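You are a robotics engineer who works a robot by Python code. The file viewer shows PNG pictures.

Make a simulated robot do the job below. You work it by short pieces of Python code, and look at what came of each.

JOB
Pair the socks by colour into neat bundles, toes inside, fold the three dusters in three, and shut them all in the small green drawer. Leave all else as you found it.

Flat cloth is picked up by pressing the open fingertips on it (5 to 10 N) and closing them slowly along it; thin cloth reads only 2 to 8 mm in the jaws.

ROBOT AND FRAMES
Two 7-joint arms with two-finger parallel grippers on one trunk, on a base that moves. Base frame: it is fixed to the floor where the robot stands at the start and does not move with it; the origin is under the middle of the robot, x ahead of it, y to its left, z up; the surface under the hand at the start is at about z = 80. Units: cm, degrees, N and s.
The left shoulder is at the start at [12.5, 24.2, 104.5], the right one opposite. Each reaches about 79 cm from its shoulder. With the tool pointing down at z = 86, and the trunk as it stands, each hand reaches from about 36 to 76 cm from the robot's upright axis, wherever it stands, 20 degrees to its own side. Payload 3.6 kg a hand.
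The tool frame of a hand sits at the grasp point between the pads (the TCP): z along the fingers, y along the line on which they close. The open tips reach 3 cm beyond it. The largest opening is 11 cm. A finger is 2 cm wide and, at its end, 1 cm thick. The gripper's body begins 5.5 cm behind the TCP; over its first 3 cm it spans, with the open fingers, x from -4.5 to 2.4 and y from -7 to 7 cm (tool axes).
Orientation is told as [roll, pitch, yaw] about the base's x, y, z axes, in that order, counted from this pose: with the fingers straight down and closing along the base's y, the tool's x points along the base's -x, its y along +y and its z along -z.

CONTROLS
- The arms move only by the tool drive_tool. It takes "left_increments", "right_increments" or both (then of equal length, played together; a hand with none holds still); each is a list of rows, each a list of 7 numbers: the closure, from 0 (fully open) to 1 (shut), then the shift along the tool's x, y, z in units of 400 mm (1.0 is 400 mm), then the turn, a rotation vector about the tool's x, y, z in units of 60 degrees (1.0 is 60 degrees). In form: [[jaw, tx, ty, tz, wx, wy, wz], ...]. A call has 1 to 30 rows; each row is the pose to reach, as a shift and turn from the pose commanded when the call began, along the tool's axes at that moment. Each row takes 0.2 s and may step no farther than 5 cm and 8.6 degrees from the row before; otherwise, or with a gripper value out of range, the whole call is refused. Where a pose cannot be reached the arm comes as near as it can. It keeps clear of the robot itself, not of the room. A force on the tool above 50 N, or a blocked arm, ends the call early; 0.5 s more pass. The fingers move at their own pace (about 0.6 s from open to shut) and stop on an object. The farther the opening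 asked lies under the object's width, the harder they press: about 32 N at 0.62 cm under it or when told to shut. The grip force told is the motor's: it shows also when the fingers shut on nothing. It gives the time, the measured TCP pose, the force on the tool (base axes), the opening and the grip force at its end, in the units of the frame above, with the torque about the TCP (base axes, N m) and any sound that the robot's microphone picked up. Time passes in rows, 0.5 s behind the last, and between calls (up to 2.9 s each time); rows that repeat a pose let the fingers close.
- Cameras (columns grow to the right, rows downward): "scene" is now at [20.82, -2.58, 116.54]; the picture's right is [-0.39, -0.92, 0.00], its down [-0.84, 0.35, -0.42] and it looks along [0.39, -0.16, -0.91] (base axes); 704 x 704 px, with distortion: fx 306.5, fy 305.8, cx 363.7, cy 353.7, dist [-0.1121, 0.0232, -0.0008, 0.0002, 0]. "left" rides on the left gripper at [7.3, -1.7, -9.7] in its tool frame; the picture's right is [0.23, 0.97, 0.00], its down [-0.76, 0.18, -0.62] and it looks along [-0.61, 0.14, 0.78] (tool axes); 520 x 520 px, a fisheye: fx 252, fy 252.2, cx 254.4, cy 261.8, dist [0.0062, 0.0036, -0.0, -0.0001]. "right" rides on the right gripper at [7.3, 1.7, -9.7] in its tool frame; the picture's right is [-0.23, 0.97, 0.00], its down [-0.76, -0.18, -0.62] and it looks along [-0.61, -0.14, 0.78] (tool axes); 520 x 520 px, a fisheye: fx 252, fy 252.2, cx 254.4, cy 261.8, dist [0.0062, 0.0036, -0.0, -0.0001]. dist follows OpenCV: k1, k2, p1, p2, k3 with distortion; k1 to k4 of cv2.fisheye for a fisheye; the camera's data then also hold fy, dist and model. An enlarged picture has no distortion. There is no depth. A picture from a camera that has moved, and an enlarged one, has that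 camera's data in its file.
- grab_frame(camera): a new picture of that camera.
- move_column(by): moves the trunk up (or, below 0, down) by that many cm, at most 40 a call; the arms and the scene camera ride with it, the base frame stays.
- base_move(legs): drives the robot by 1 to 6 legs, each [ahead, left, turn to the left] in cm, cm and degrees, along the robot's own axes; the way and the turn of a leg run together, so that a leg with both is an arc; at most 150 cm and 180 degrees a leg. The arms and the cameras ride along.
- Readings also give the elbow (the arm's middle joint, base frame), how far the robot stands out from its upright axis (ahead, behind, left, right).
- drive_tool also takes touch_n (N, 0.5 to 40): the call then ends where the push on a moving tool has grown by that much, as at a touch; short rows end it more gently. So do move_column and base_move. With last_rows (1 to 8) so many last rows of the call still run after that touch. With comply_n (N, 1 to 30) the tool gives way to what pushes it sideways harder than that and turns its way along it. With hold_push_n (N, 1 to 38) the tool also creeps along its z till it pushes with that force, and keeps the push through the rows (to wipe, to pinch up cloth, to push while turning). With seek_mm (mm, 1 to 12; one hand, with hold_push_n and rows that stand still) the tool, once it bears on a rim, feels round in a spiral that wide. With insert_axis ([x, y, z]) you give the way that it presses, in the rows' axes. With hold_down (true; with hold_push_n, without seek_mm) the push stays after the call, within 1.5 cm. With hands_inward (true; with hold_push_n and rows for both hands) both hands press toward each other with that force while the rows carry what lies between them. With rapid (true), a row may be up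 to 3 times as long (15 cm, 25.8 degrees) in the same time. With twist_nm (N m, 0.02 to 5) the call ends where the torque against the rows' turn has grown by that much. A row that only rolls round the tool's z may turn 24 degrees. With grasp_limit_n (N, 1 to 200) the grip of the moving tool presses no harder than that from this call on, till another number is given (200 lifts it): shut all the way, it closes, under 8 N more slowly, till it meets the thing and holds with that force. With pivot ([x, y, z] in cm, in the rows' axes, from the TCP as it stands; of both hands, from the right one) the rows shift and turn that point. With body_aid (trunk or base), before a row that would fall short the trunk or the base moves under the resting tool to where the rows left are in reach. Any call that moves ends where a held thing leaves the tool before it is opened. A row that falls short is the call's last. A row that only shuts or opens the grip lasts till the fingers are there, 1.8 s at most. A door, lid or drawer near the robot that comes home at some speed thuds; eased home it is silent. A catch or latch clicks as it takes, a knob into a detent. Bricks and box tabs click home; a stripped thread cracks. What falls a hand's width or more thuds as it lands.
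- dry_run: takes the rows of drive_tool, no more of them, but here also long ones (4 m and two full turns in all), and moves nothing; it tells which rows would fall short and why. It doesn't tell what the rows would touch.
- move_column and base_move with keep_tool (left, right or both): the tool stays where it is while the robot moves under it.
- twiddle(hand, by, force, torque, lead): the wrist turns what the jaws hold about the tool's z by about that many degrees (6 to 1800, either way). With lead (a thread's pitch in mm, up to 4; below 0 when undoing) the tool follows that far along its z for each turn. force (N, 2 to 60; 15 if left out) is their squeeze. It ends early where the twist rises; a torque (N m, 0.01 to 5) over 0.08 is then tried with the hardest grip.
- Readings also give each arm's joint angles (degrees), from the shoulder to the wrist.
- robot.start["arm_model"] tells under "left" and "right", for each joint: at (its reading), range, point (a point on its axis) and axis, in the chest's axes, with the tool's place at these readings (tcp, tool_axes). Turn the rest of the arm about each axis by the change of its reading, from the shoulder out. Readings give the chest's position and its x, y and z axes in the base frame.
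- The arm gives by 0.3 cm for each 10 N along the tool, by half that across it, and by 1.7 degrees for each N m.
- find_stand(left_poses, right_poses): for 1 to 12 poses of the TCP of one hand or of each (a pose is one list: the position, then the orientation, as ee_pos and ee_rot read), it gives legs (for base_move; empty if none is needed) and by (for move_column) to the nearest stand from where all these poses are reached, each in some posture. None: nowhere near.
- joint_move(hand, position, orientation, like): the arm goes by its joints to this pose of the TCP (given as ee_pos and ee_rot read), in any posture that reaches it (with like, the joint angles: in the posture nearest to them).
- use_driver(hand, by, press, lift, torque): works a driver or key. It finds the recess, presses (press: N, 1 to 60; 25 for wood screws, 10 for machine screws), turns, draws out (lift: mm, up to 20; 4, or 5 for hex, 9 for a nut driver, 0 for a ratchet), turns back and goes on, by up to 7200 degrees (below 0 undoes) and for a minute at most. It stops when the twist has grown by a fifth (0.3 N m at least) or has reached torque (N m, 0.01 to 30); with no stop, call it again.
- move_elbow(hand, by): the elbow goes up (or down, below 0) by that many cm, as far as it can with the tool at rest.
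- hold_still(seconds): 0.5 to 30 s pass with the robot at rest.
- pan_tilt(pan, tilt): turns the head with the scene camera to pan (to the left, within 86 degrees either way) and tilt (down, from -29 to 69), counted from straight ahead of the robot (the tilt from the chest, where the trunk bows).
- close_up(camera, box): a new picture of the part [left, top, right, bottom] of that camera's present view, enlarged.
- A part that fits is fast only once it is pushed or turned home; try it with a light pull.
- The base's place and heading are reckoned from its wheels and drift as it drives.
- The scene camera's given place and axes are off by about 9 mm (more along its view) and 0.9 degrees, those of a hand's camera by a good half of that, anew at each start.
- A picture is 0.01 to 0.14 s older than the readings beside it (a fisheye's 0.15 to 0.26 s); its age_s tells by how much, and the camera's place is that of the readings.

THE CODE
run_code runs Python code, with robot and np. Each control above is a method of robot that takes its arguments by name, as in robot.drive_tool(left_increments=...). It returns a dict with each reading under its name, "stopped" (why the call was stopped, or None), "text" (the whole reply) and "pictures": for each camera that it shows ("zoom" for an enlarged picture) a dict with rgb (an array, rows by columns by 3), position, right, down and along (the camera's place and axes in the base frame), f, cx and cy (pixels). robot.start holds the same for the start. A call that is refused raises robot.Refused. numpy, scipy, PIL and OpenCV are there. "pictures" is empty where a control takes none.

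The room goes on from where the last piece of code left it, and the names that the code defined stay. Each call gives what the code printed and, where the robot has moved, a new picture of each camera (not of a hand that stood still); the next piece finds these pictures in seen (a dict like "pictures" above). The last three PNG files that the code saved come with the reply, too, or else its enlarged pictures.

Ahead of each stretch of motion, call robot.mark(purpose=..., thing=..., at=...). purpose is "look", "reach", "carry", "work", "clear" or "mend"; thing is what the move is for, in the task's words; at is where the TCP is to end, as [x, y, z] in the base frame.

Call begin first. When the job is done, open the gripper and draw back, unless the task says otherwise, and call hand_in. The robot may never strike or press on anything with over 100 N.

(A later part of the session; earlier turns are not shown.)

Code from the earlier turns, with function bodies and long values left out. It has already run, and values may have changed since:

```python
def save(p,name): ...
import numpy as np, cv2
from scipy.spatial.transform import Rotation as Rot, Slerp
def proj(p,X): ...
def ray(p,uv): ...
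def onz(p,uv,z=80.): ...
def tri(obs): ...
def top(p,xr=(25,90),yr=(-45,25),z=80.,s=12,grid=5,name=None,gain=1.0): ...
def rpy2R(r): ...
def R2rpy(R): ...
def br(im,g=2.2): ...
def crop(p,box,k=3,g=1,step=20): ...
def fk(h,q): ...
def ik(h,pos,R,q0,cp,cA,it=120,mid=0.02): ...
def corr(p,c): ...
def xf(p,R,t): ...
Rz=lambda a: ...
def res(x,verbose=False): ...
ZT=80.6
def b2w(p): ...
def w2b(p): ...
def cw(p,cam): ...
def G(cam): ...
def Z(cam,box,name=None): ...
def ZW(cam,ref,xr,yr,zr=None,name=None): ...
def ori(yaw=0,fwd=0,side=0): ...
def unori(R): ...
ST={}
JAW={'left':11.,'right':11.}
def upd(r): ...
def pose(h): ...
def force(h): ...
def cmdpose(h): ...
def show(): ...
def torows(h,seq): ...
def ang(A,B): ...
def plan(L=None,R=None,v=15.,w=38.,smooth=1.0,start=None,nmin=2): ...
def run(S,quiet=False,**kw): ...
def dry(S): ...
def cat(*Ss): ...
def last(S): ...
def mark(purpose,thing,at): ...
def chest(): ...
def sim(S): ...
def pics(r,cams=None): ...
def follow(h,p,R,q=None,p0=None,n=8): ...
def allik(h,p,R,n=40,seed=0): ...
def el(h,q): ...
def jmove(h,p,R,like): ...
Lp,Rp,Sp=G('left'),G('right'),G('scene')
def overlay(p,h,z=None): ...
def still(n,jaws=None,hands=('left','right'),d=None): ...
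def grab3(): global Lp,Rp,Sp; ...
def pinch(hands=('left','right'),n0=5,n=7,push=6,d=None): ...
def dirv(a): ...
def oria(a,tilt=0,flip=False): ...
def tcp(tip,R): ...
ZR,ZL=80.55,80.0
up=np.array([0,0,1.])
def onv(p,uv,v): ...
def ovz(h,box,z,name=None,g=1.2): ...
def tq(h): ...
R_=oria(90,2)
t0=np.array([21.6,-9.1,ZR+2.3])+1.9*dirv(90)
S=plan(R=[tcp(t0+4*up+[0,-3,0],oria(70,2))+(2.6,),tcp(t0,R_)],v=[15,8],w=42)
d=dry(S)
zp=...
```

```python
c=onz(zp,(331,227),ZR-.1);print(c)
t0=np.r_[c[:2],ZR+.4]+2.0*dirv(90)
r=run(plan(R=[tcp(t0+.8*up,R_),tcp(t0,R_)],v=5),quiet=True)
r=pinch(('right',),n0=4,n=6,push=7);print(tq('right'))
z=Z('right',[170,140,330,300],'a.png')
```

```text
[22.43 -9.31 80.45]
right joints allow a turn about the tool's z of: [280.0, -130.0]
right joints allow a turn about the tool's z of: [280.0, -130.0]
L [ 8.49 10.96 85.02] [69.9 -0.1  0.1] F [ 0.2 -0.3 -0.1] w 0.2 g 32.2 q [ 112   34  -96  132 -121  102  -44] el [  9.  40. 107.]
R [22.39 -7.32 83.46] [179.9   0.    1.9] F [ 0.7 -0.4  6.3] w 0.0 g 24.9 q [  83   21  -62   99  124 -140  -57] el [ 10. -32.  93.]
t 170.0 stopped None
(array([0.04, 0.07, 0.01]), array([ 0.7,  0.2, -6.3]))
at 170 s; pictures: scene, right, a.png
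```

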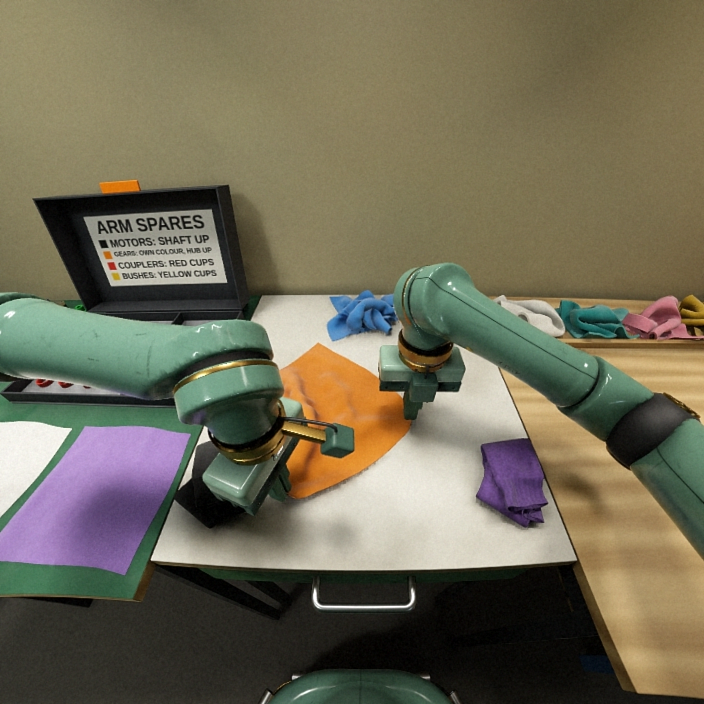

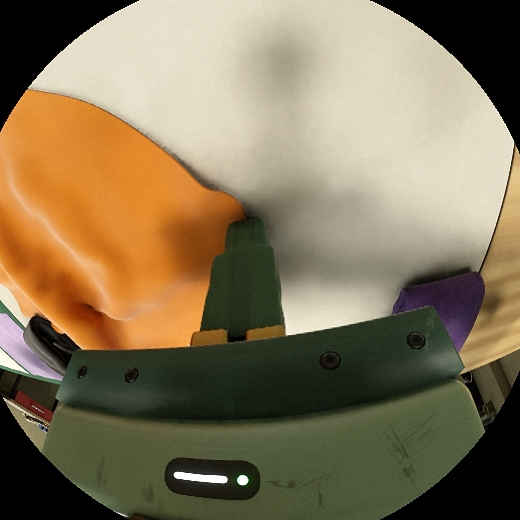

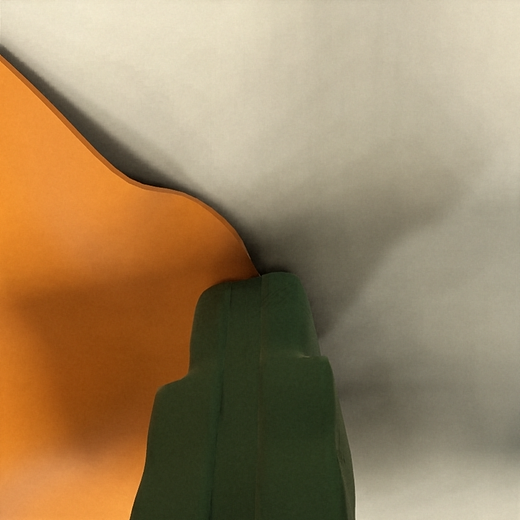

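```python
mark('mend','orange duster, second corner',[22.4,-7.3,85.3])
p,_=pose('right')
r=run(plan(R=[(p+1.2*up,),(p+1.9*up,oria(90,5),2.8)],v=5))
zp,im=ovz('right',[170,140,330,300],ZR-.1,'a.png')
```

```text
right joints allow a turn about the tool's z of: [290.0, -130.0]
L [ 8.52 10.94 85.02] [69.9 -0.1  0.1] F [0.  0.  0.1] w 0.2 g 31.9 q [ 112   34  -96  132 -121  102  -44] el [  9.  40. 107.]
R [22.45 -7.39 85.26] [179.9  -0.1   5.2] F [ 0.3 -0.2  0.3] w 2.8 g 0.1 q [  84   22  -60  100  126 -138  -58] el [ 10. -33.  94.]
t 171.5 stopped None
at 171 s; pictures: scene, right, a.png
```

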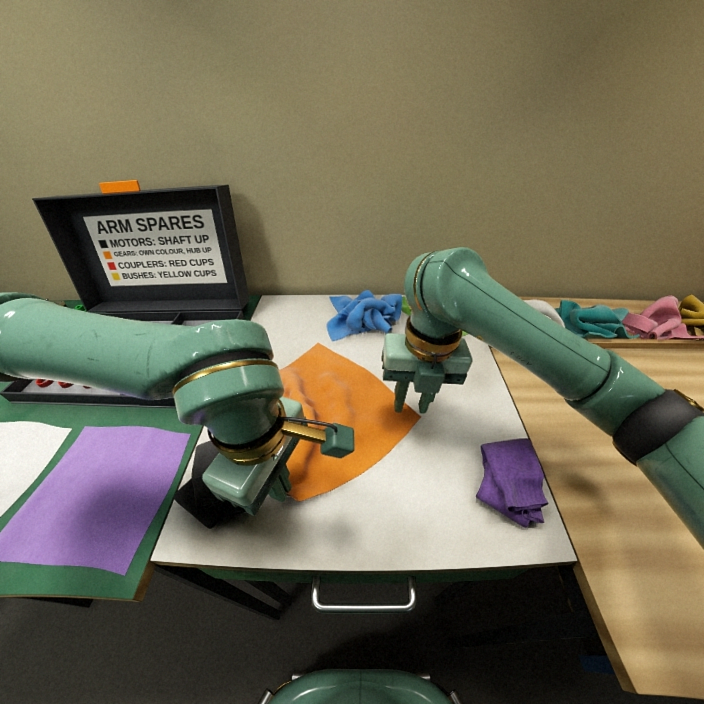

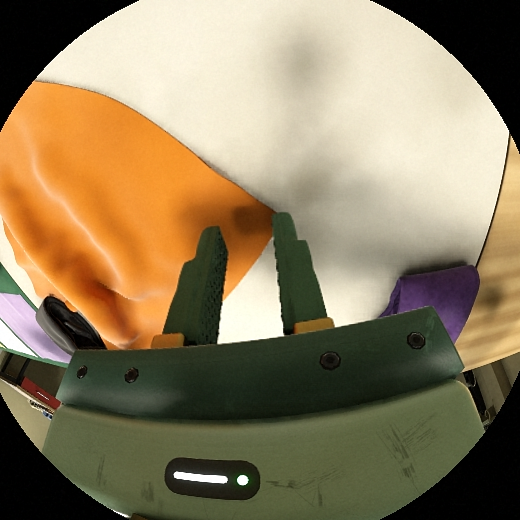

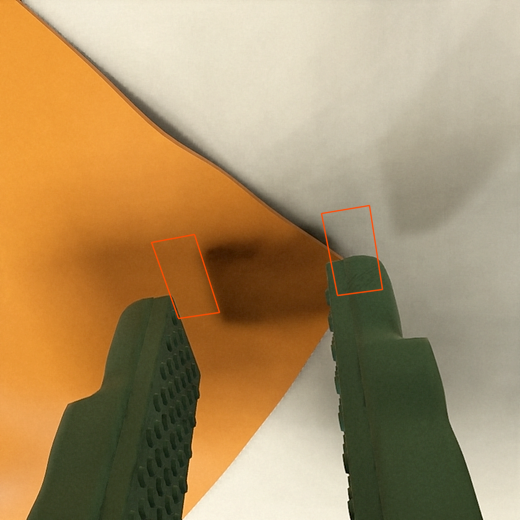

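```python
def isect(a,b,c,d):
    t=np.linalg.solve(np.array([b[:2]-a[:2],c[:2]-d[:2]]).T,c[:2]-a[:2]);return a+(b-a)*t[0]
q=onz(zp,[(225,167),(340,257),(240,447),(328,330)],ZR-.1);c=isect(*q);print(q,c)
R_=oria(86,5);t0=np.r_[c[:2],ZR+.3]+(1.4+1.25)*dirv(86)
r=run(plan(R=[tcp(t0+.7*up,R_),tcp(t0,R_)],v=5),quiet=True)
r=run(still(4,None,('right',)),hold_push_n=7);print(tq('right'))
zp,im=ovz('right',[190,160,310,280],ZR-.1,'a.png')
```

```text
[[24.77 -6.78 80.45]
 [22.38 -8.72 80.45]
 [17.2  -5.15 80.45]
 [20.55 -8.14 80.45]] [21.76 -9.22 80.45]
right joints allow a turn about the tool's z of: [280.0, -130.0]
right joints allow a turn about the tool's z of: [280.0, -130.0]
L [ 8.49 10.97 85.  ] [69.9 -0.1  0.1] F [ 0.1 -0.  -0.2] w 0.2 g 32.3 q [ 112   34  -96  132 -121  102  -44] el [  9.  40. 107.]
R [21.92 -6.86 83.61] [176.2   0.4   4.9] F [-0.  -0.6  7.2] w 2.8 g 0.1 q [  82   22  -61  101  122 -136  -56] el [  9. -33.  93.]
t 173.6 stopped None
(array([-0.12,  0.03, -0.  ]), array([ 0. , -0. , -7.2]))
at 174 s; pictures: scene, right, a.png
```

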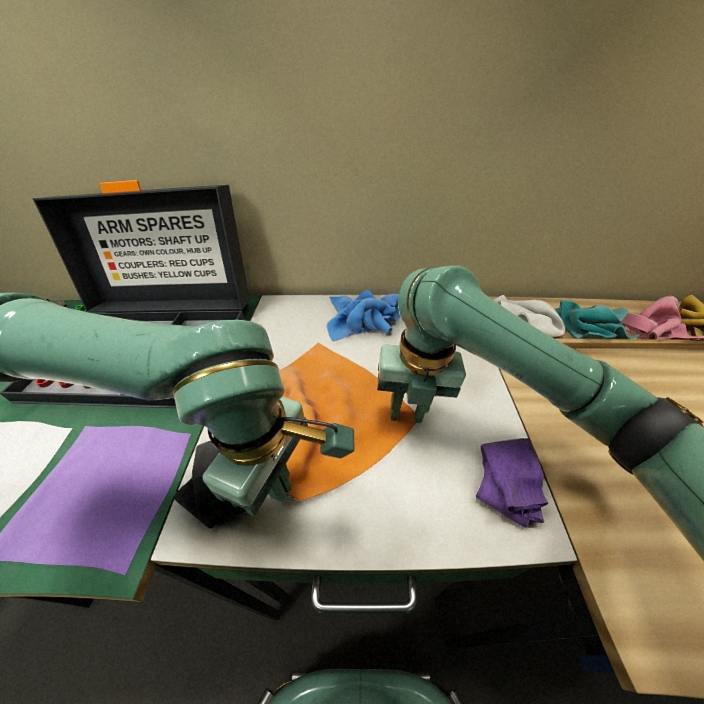

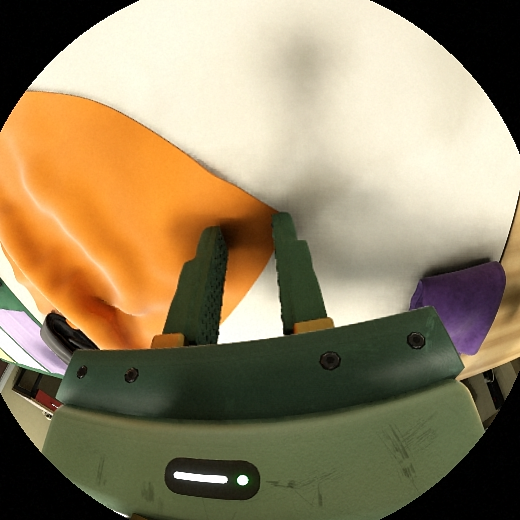

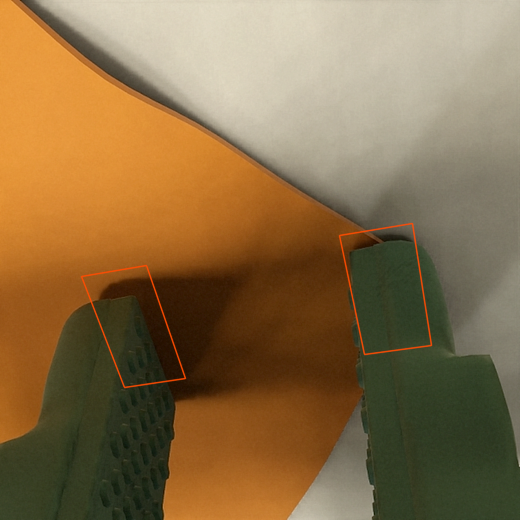

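```python
p,Rc=cmdpose('right');piv=p+Rc@[0,1.9,3];R1=oria(86,1.0);p1=piv-R1@[0,1.9,3]
S={'right':[((p+p1)/2,oria(86,3),2.8)]+[(p1,R1,2.8)]*3}
r=run(S,hold_push_n=7);print(tq('right'))
r=pinch(('right',),n0=1,n=6,push=7);print(tq('right'))
z=Z('right',[170,140,330,300],'a.png')
```

```text
right joints allow a turn about the tool's z of: [280.0, -130.0]
L [ 8.49 10.96 85.02] [69.9 -0.1  0.1] F [-0.1  0.   0.1] w 0.2 g 32.1 q [ 112   34  -96  132 -121  102  -44] el [  9.  40. 107.]
R [21.93 -6.57 83.47] [176.    0.1   0.7] F [ 0.9 -1.2  6. ] w 2.8 g 0.3 q [  85   20  -65   99  124 -138  -52] el [ 10. -32.  94.]
t 174.5 stopped None
(array([-0.03, -0.01, -0.01]), array([ 1.,  1., -6.]))
right joints allow a turn about the tool's z of: [280.0, -130.0]
L [ 8.47 10.96 85.04] [69.9  0.   0.1] F [-0.2 -0.2  0. ] w 0.2 g 31.9 q [ 112   34  -96  132 -121  102  -44] el [  9.  40. 107.]
R [21.92 -6.52 83.47] [176.3   0.1   1.1] F [-0.6  0.   8.5] w 0.0 g 25.0 q [  85   20  -65   99  124 -138  -53] el [ 10. -32.  94.]
t 177.5 stopped None
(array([ 0.07, -0.06,  0.01]), array([-0.6, -0.1, -8.5]))
at 178 s; pictures: scene, right, a.png
```

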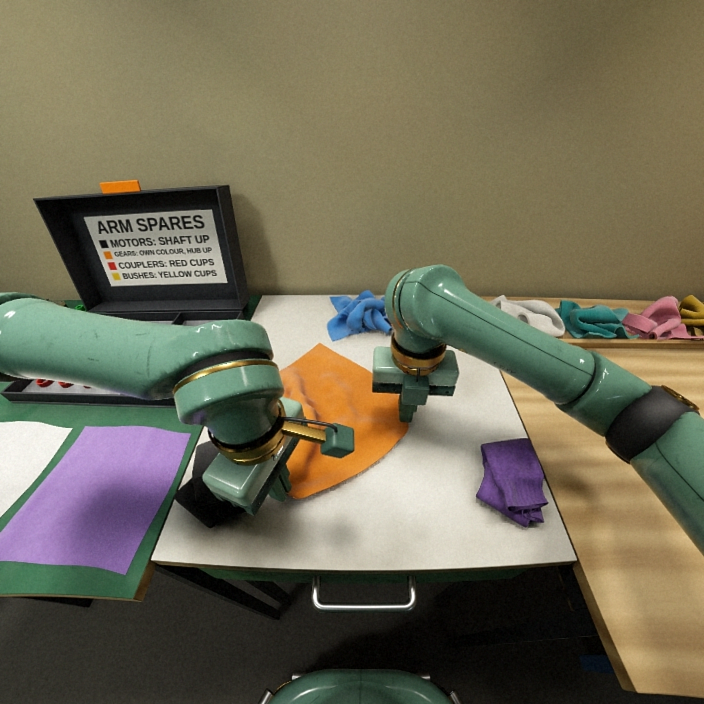

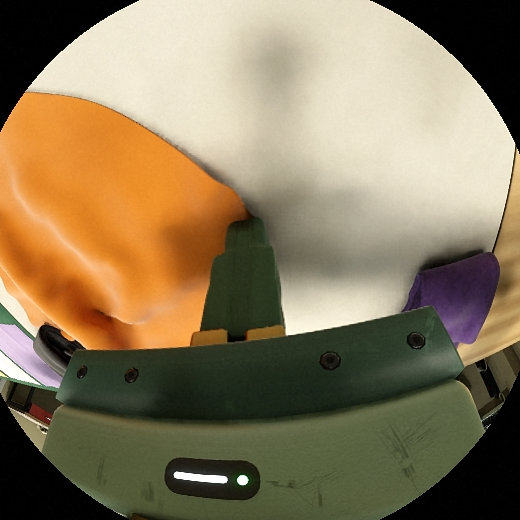

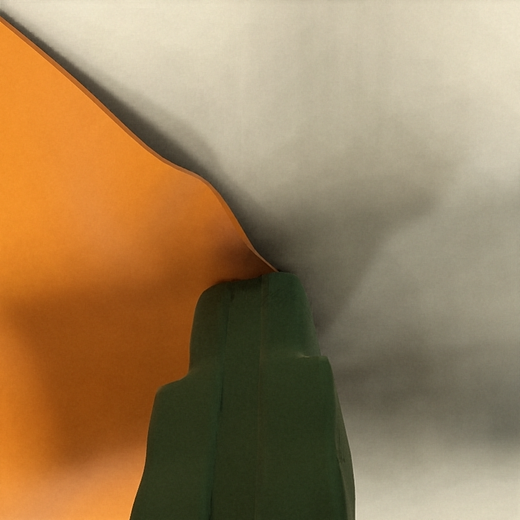

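```python
p,_=pose('right');R_=oria(86,1.5);t0=np.array([21.76,-9.22,ZR+.2])+(2.1+1.1)*dirv(86)
r=run(plan(R=[(p+1.2*up,),tcp(t0+1.5*up,R_)+(4.2,),tcp(t0,R_)],v=5),quiet=True)
r=run(still(4,None,('right',)),hold_push_n=7,quiet=True);print(tq('right'),pose('right')[0])
ims=[Z('right',[160,140,320,300])['rgb']]
r=run(still(5,2.6,('right',)),hold_push_n=7,quiet=True);print(tq('right'),pose('right')[0],ST['right_grip_width'])
ims.append(Z('right',[160,140,320,300])['rgb'])
save(np.hstack(ims),'a.png');z=Z('scene',[360,380,440,460],'b.png')
```

```text
right joints allow a turn about the tool's z of: [280.0, -130.0]
right joints allow a turn about the tool's z of: [280.0, -130.0]
(array([-0.14,  0.01, -0.  ]), array([ 0.3,  0.1, -8.5])) [21.97 -6.19 83.46]
right joints allow a turn about the tool's z of: [280.0, -130.0]
(array([-0.05,  0.01, -0.  ]), array([ 0.5,  1.2, -6.1])) [21.97 -6.23 83.45] 2.5
at 182 s; pictures: scene, right, a.png, b.png
```

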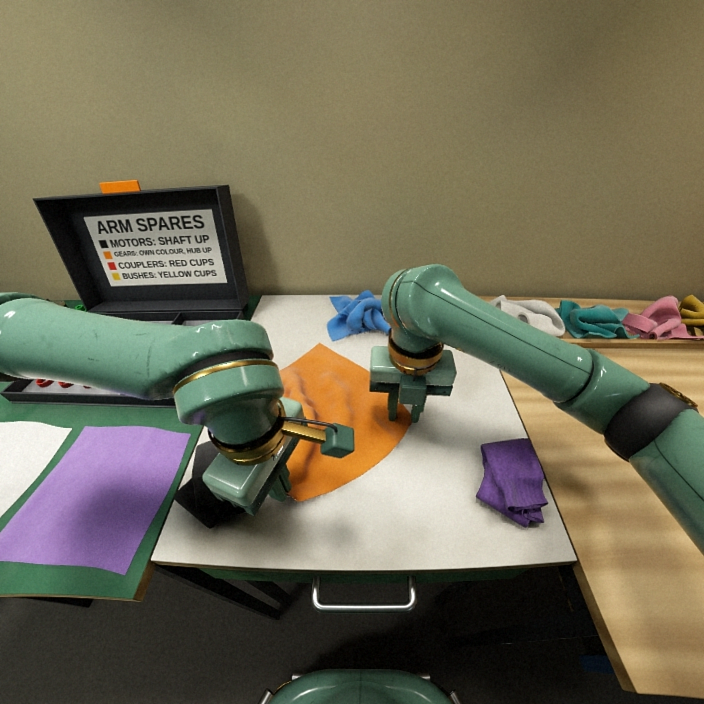

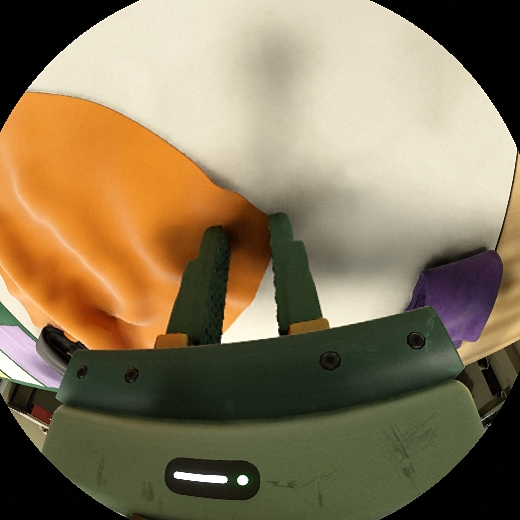

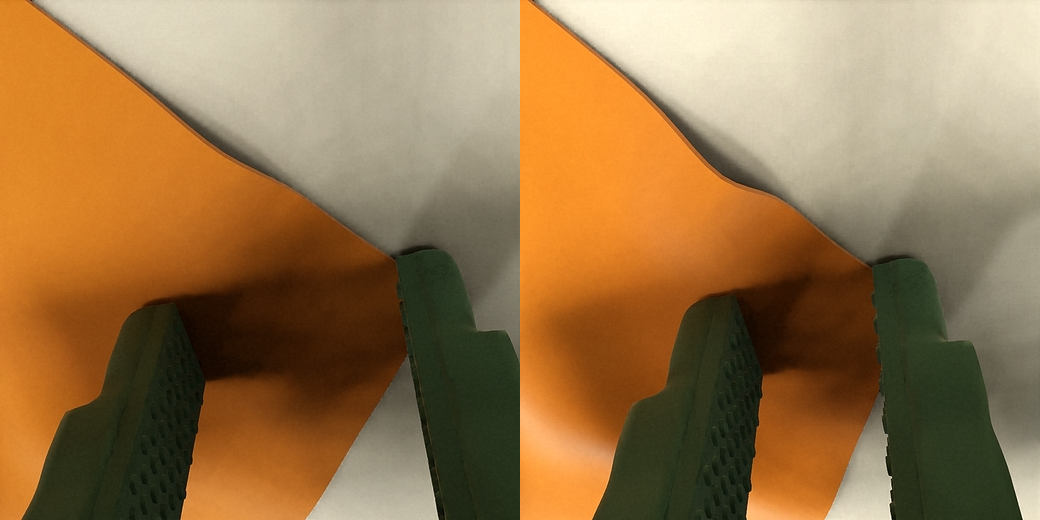

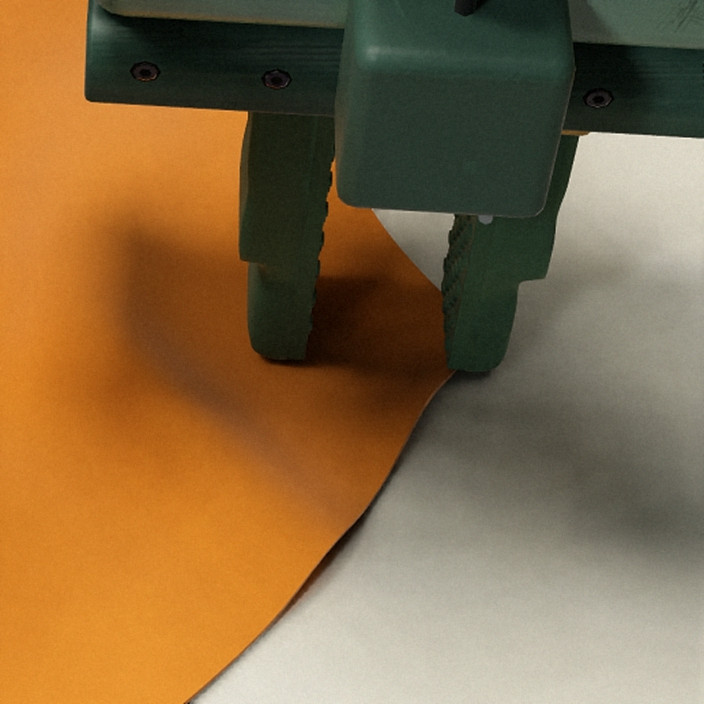

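```python
def lean(h,a,l0,l1,n,j1=None,shift=0,sgn=1):
    """pivot about the outer fingertip (tool y*sgn), from lean l0 to l1, heading a"""
    p,Rc=cmdpose(h);j0=JAW[h];j1=j0 if j1 is None else j1
    piv=p+Rc@[0,sgn*(j0/2+.7),3];seq=[]
    ax=Rc[:,0]*np.sign(Rc[:,0]@np.cross([0,0,-1],dirv(a)))
    for i in range(1,n+1):
        t=i/n;R1=Rot.from_rotvec(ax*np.radians((l1-l0)*t)).as_matrix()@Rc;j=j0+(j1-j0)*t
        seq.append((piv+shift*t*dirv(a)-R1@[0,sgn*(j/2+.7),3],R1,j))
    return {h:seq}
S=lean('right',86,1.5,13,4,j1=3.3,shift=.6)
r=run(S,hold_push_n=6);print(tq('right'))
z=Z('right',[160,140,320,300],'a.png');z=Z('scene',[360,380,440,460],'b.png')
```

```text
right joints allow a turn about the tool's z of: [250.0, -130.0]
L [ 8.48 10.95 85.03] [69.9 -0.   0.2] F [0.1 0.1 0. ] w 0.2 g 32.4 q [ 112   34  -96  132 -121  102  -44] el [  9.  40. 107.]
R [21.99 -5.87 83.91] [175.8   1.1  12.8] F [0.5 0.1 9.3] w 3.38 g 0.1 q [  77   22  -55  103  117 -130  -61] el [  8. -33.  91.]
t 183.9 stopped None
(array([-0.09,  0.05, -0.02]), array([ 0.5, -2.2, -9. ]))
at 184 s; pictures: scene, right, a.png, b.png
```

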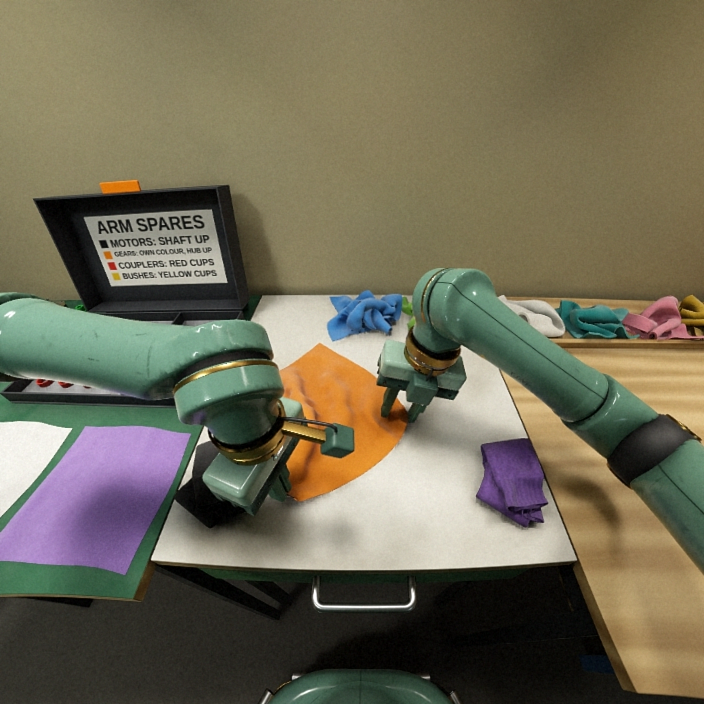

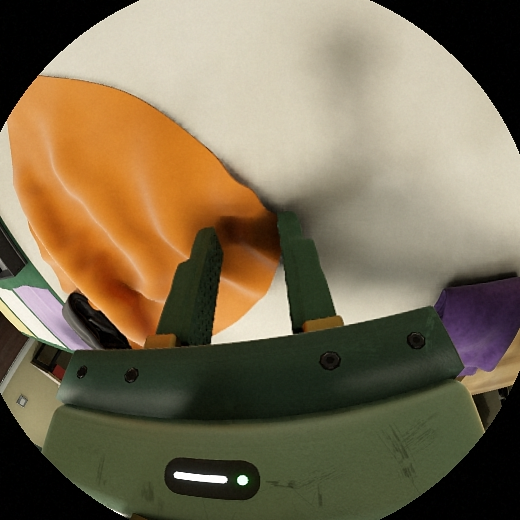

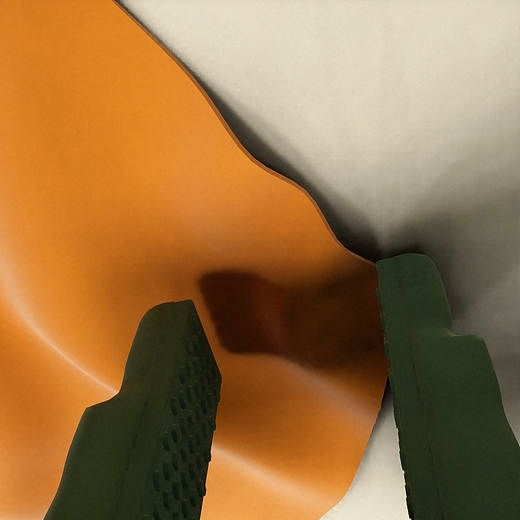

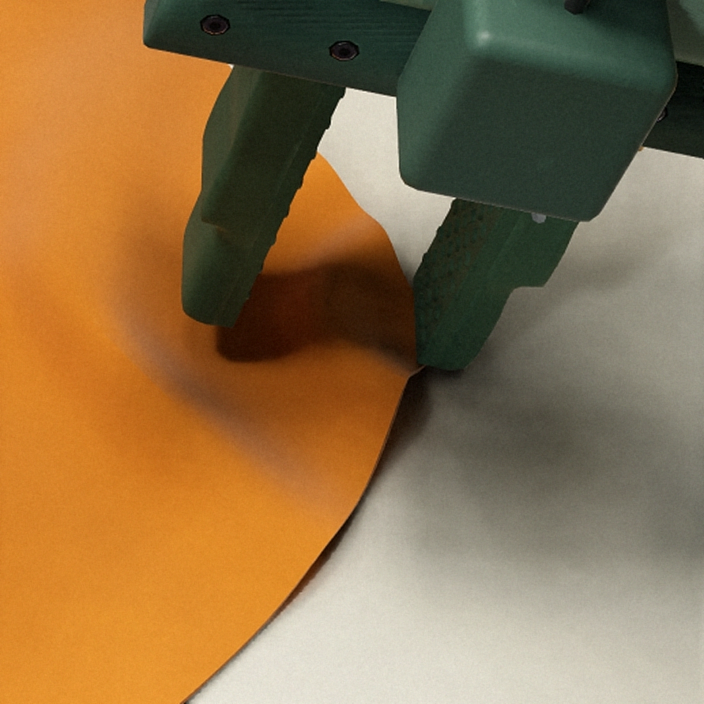

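```python
S=lean('right',86,13,1.0,4,shift=.3)
p1,R1,j=S['right'][-1]
S['right']+=[(p1,R1,j)]+[(p1,R1,j*(1-i/7)) for i in range(1,8)]+[(p1,R1,0)]
r=run(S,hold_push_n=7);print(tq('right'))
z=Z('right',[160,140,320,300],'a.png');z=Z('scene',[360,380,440,460],'b.png')
```

```text
right joints allow a turn about the tool's z of: [280.0, -130.0]
L [ 8.48 10.94 85.04] [69.9 -0.   0.2] F [ 0.1 -0.1  0. ] w 0.2 g 32.0 q [ 112   34  -96  132 -121  102  -44] el [  9.  40. 107.]
R [22.06 -4.92 83.47] [175.6   0.3   1. ] F [ 0.8 -1.1  8.7] w 0.0 g 25.2 q [  86   18  -67   97  122 -136  -53] el [ 11. -31.  95.]
t 187.4 stopped None
(array([0.01, 0.06, 0.01]), array([ 0.9,  0.8, -8.7]))
at 187 s; pictures: scene, right, a.png, b.png
```

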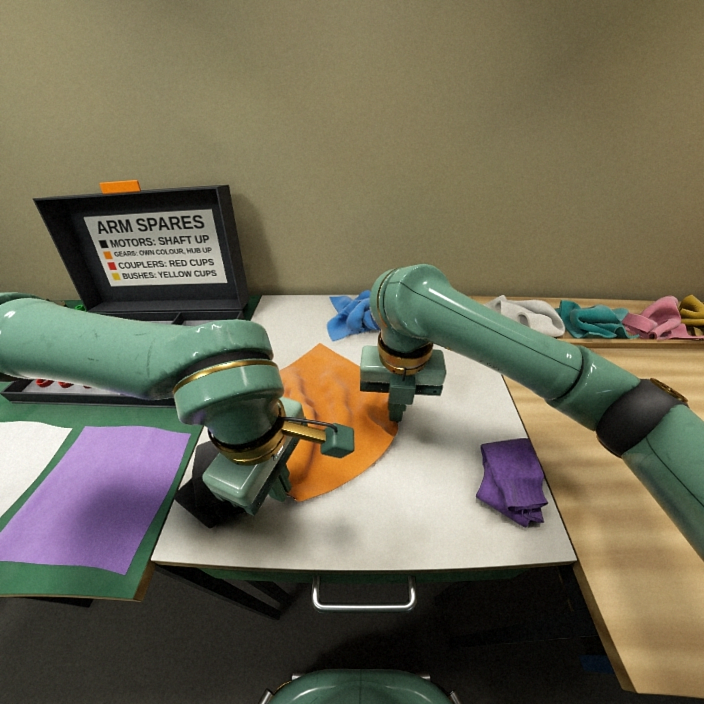

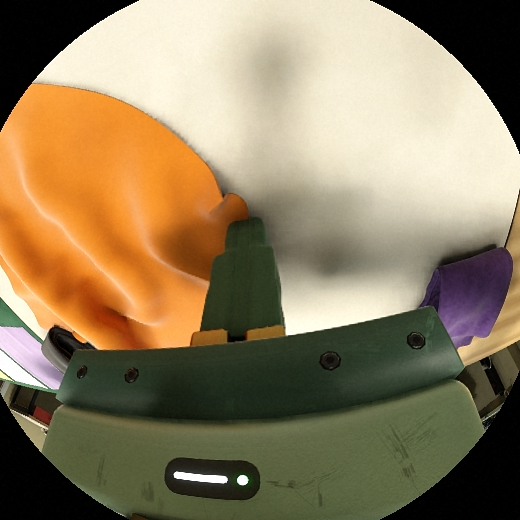

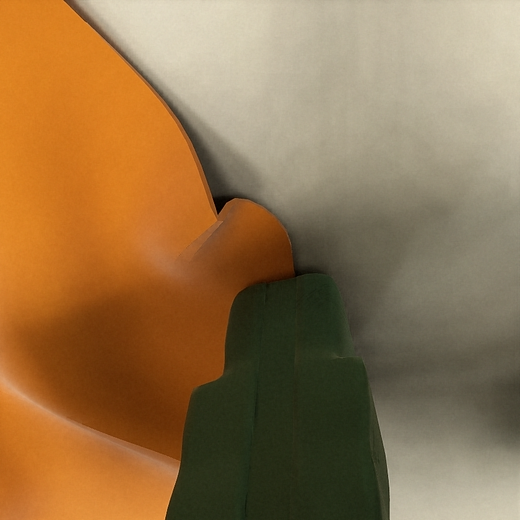

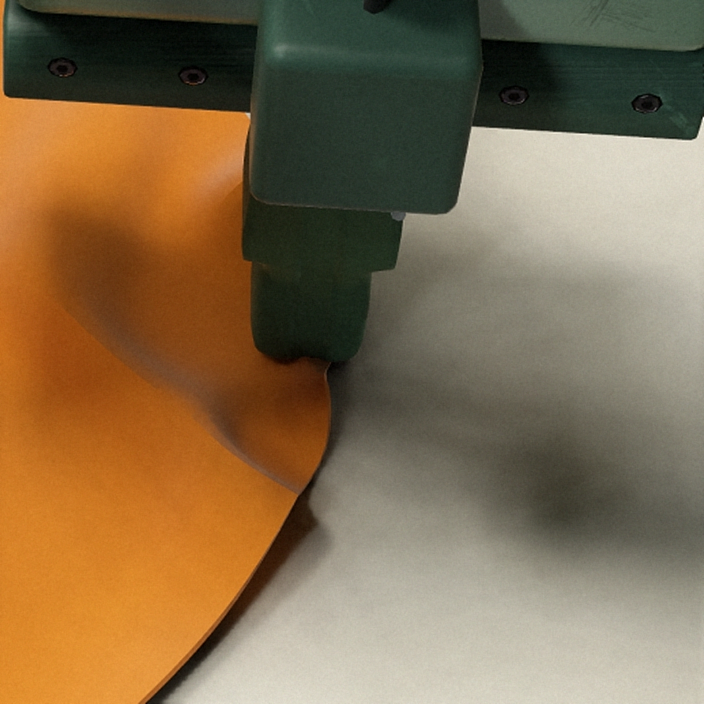

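```python
p,_=pose('right')
r=run(plan(R=[(p+1.2*up,),(p+np.array([0,-.7,1.9]),oria(86,0),3.6)],v=5))
print(tq('right'))
zp,im=ovz('right',[160,140,320,300],ZR-.1,'a.png');z=Z('scene',[360,380,440,460],'b.png')
```

```text
right joints allow a turn about the tool's z of: [280.0, -130.0]
L [ 8.52 10.94 85.02] [69.9 -0.1  0.1] F [ 0.2 -0.1  0.1] w 0.2 g 31.5 q [ 112   34  -96  132 -121  102  -44] el [  9.  40. 107.]
R [22.09 -5.7  85.37] [175.8  -0.2   0.1] F [-0.1 -0.2  0. ] w 3.6 g 0.0 q [  90   19  -68   97  127 -137  -52] el [ 11. -31.  97.]
t 188.7 stopped None
(array([0.02, 0.01, 0.01]), array([-0.1,  0.2,  0. ]))
at 189 s; pictures: scene, right, a.png, b.png
```

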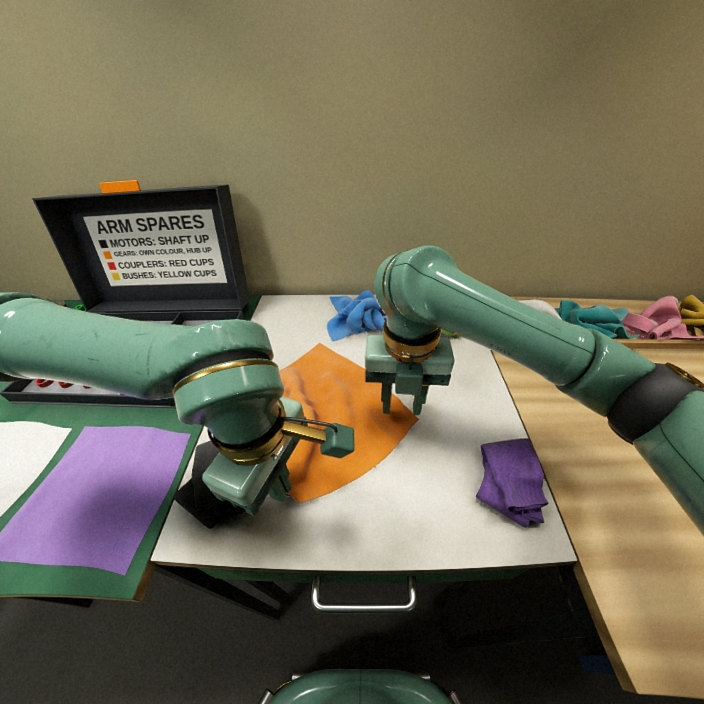

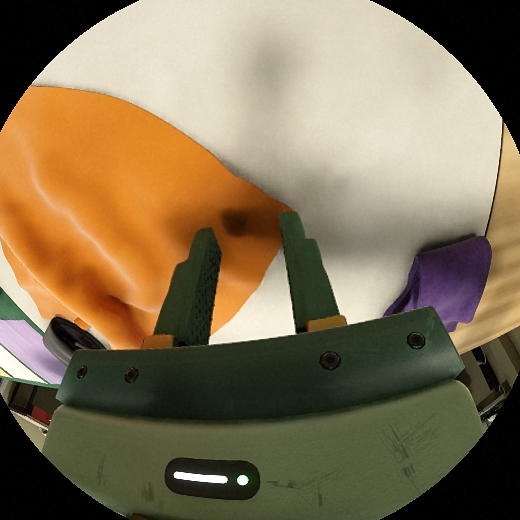

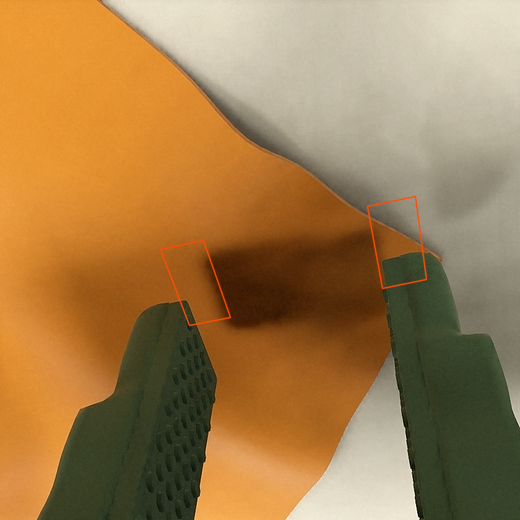

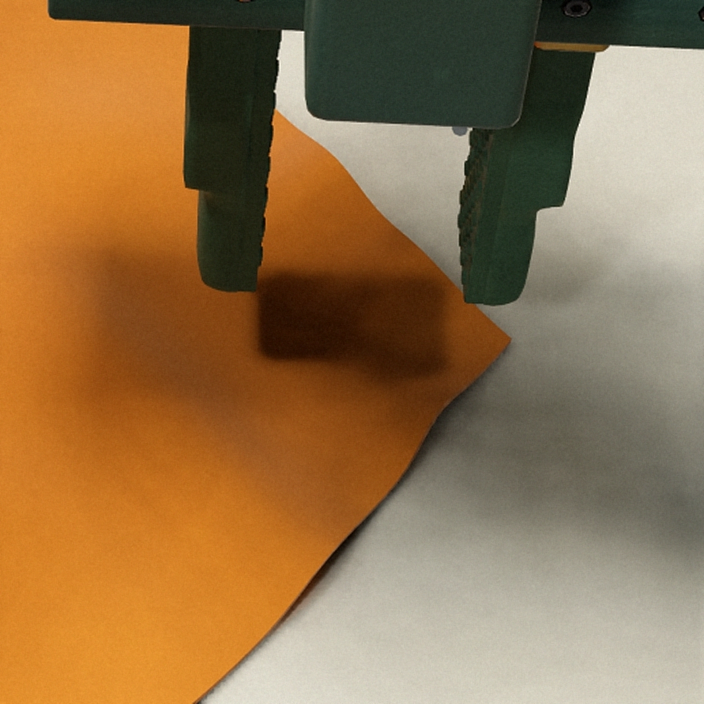

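```python
TB={'right':0.02,'left':0.0}
def bal(h):
    t,f=tq(h);y=((t[0]-TB[h])*100+3*f[1])/f[2];return round(float(y),2),round(float(y/(ST[h+'_grip_width']/2+.5)),2),f
c=onz(zp,(443,259),ZR-.1);print(c)
R_=oria(88,-0.3);t0=np.r_[c[:2],ZR+.15]+(1.8+1.4)*dirv(88)
r=run(plan(R=[tcp(t0+.8*up,R_),tcp(t0,R_)],v=5),quiet=True)
r=run(still(4,None,('right',)),hold_push_n=9);print(tq('right'),bal('right'))
```

```text
[21.27 -8.87 80.45]
right joints allow a turn about the tool's z of: [280.0, -130.0]
right joints allow a turn about the tool's z of: [280.0, -130.0]
L [ 8.48 10.96 85.01] [69.9 -0.1  0.1] F [-0.  -0.1  0.2] w 0.2 g 31.8 q [ 112   34  -96  132 -121  102  -44] el [  9.  40. 107.]
R [21.37 -5.59 83.46] [178.1   0.1  -0.2] F [ 0.9 -0.4 10.1] w 3.6 g 0.0 q [  87   19  -68   99  124 -136  -54] el [ 11. -31.  95.]
t 190.7 stopped None
(array([0.22, 0.01, 0.01]), array([  1. ,   0.4, -10.1])) (-2.11, -0.92, array([  1. ,   0.4, -10.1]))
at 191 s; pictures: scene, right
```

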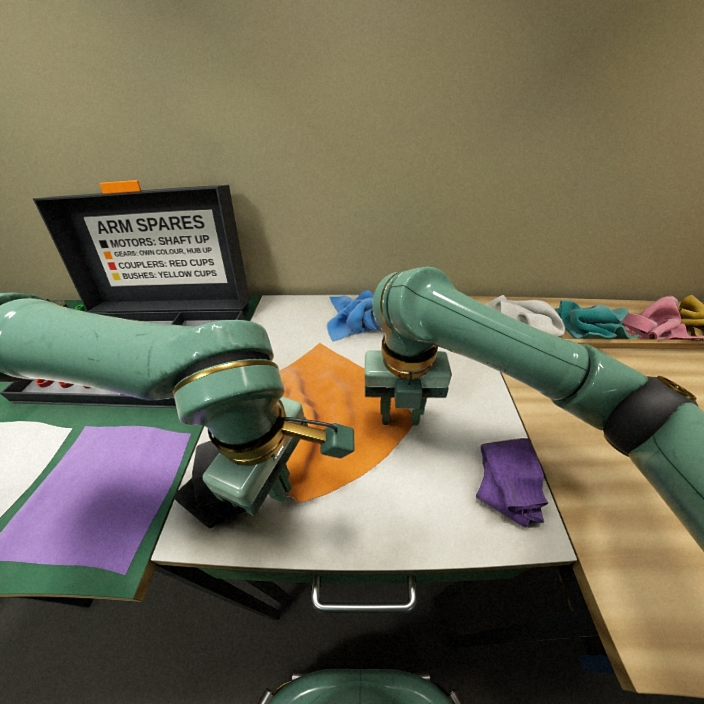

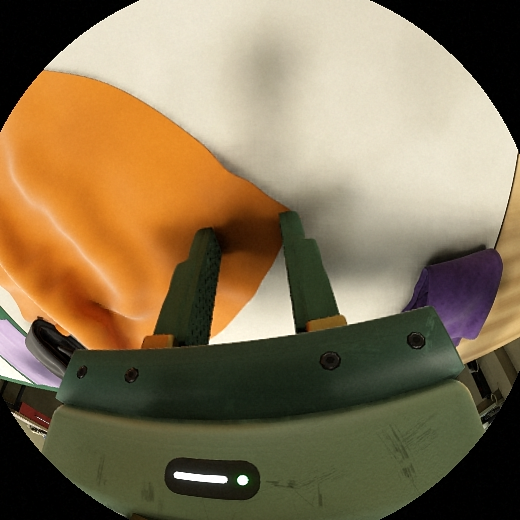

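```python
def trim(h,da,push=9,n=3):
    """rotate about tool x at the tips; da>0 lowers the +y finger"""
    row=[1-JAW[h]/11,0,float(3*np.sin(np.radians(da))/40),0,float(da/60),0,0]
    return upd(robot.drive_tool(**{h+'_increments':[row]*n},hold_push_n=push))
r=trim('right',0.8);print(unori(pose('right')[1]),bal('right'))
b=bal('right')[1]
if abs(b)>.3:
    r=trim('right',-0.6*b);print(unori(pose('right')[1]),bal('right'))
r=run(still(4,2.3,('right',)),hold_push_n=9,quiet=True);print(unori(pose('right')[1]),bal('right'),ST['right_grip_width'])
z=Z('right',[160,140,320,300],'a.png');z=Z('scene',[360,380,440,460],'b.png')
```

```text
[178.15   0.21   0.39] (1.0, 0.43, array([ 0.8, -0. , -8.5]))
[178.15   0.21   0.39] (0.44, 0.19, array([ 0.7,  0.7, -8.5]))
right joints allow a turn about the tool's z of: [280.0, -130.0]
[178.35   0.21   0.29] (-0.0, -0.0, array([ 0.8,  1. , -8.3])) 2.2
at 194 s; pictures: scene, right, a.png, b.png
```

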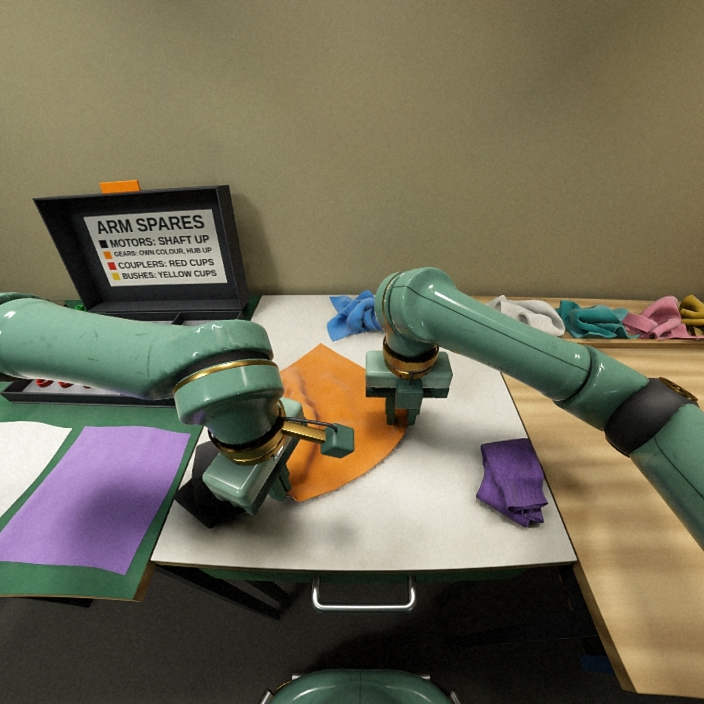

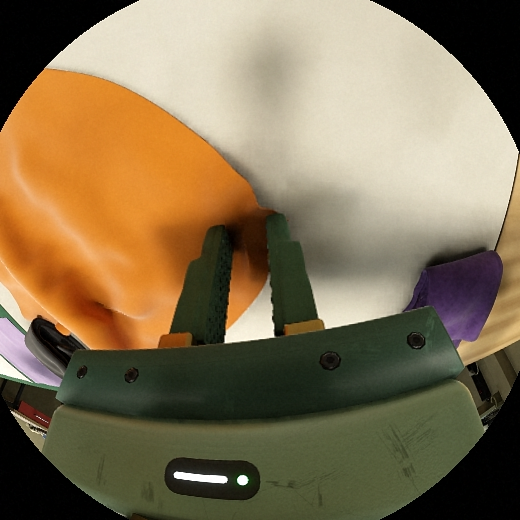

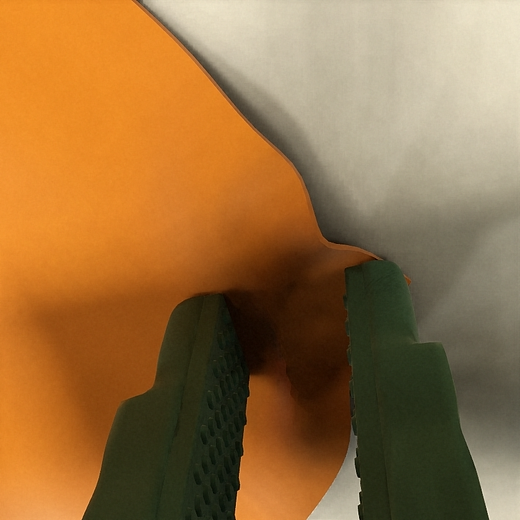

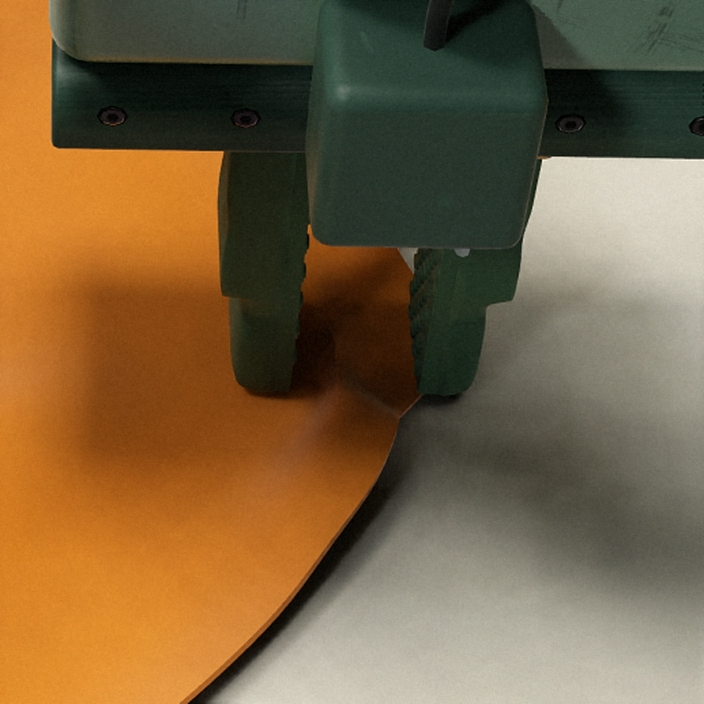

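```python
S=still(5,0,('right',));S['right']+=[S['right'][-1]]
r=run(S,hold_push_n=9);print(bal('right'))
z=Z('right',[160,140,320,300],'a.png')
```

```text
right joints allow a turn about the tool's z of: [280.0, -130.0]
L [ 8.48 10.92 85.03] [69.9  0.   0.1] F [ 0.3 -0.5  0. ] w 0.2 g 32.3 q [ 112   34  -96  132 -121  102  -44] el [  9.  40. 107.]
R [21.37 -5.59 83.45] [178.5   0.1  -0.1] F [-1.  -0.2  8.1] w 0.2 g 32.0 q [  87   19  -68   99  124 -136  -54] el [ 11. -31.  95.]
t 196.5 stopped None
(-0.48, -0.8, array([-0.9,  0.3, -8.1]))
at 197 s; pictures: scene, right, a.png
```

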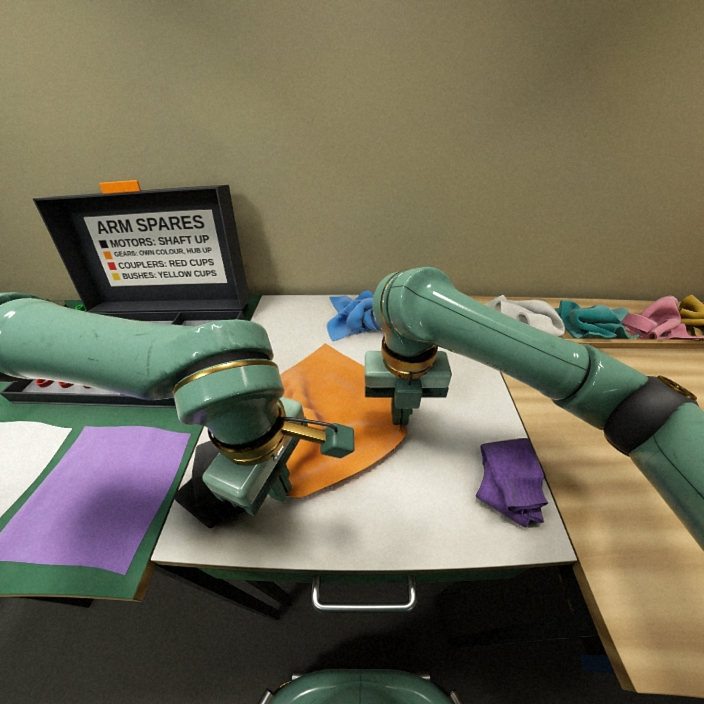

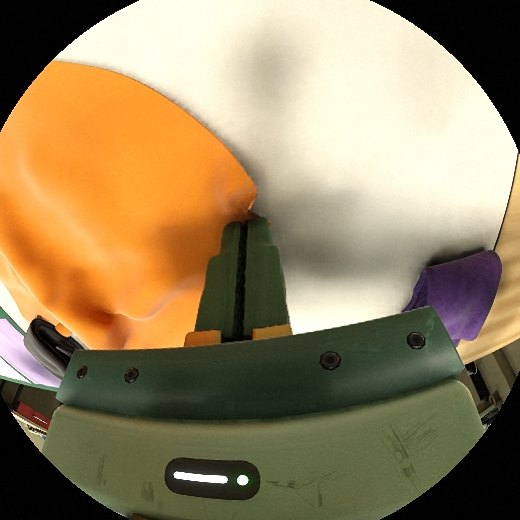

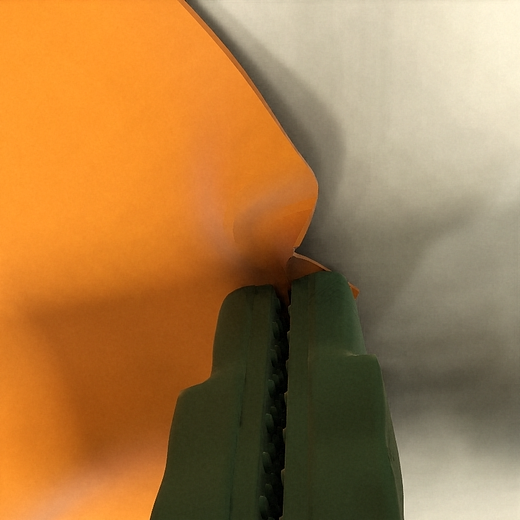

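```python
def tipof(h):
    p,R=pose(h);return p+3*R[:,2]
def both(u,hgt,half,a=0,tilt=0,vc=0,duL=0,duR=0,jaw=None):
    """mirror poses; a: heading of right hand's closing axis (left gets -a); tilt: lean toward +u"""
    T=Rot.from_euler('y',-tilt,degrees=True).as_matrix()
    return tcp([u+duL,vc+half,ZL+hgt],T@oria(-a))+(jaw,),tcp([u+duR,vc-half,ZR+hgt],T@oria(a))+(jaw,)
def pair(ws,**k): return plan(L=[w[0] for w in ws],R=[w[1] for w in ws],**k)
mark('work','orange duster, spread',[18,10.4,101])
w1=(tcp([11.5,11,ZL+8],oria(-5)),tcp([20,-7.5,ZR+8],oria(50)))
S=pair([w1,both(18,18,10.35,15)],v=10)
print([round(np.linalg.norm((a[0]-b[0])[:2]),1) for a,b in zip(S['left'],S['right'])])
d=dry(S)
if 'every row' in d['text']: r=run(S)
```

```text
[np.float64(20.9), np.float64(20.8), np.float64(20.6), np.float64(20.5), np.float64(20.4), np.float64(20.3), np.float64(20.2), np.float64(20.1), np.float64(20.0), np.float64(20.1), np.float64(20.2), np.float64(20.4), np.float64(20.6), np.float64(20.7)]
dry 14 rows: every row is in reach
left joints allow a turn about the tool's z of: [100.0, -270.0] | right joints allow a turn about the tool's z of: [200.0, -210.0]
L [ 18.02  10.45 101.03] [75.1  0.1 -0.2] F [-0.1 -1.9 -0.1] w 0.2 g 32.2 q [ 131   29  -91  104 -106  117  -69] el [  8.  37. 116.]
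R [ 18.02 -10.4  101.37] [104.9  -0.2   0.4] F [0.4 1.6 0. ] w 0.2 g 31.6 q [ 127   31  -86  104  154 -124   13] el [  8. -37. 114.]
t 199.9 stopped None
at 200 s; pictures: scene, right, left
```

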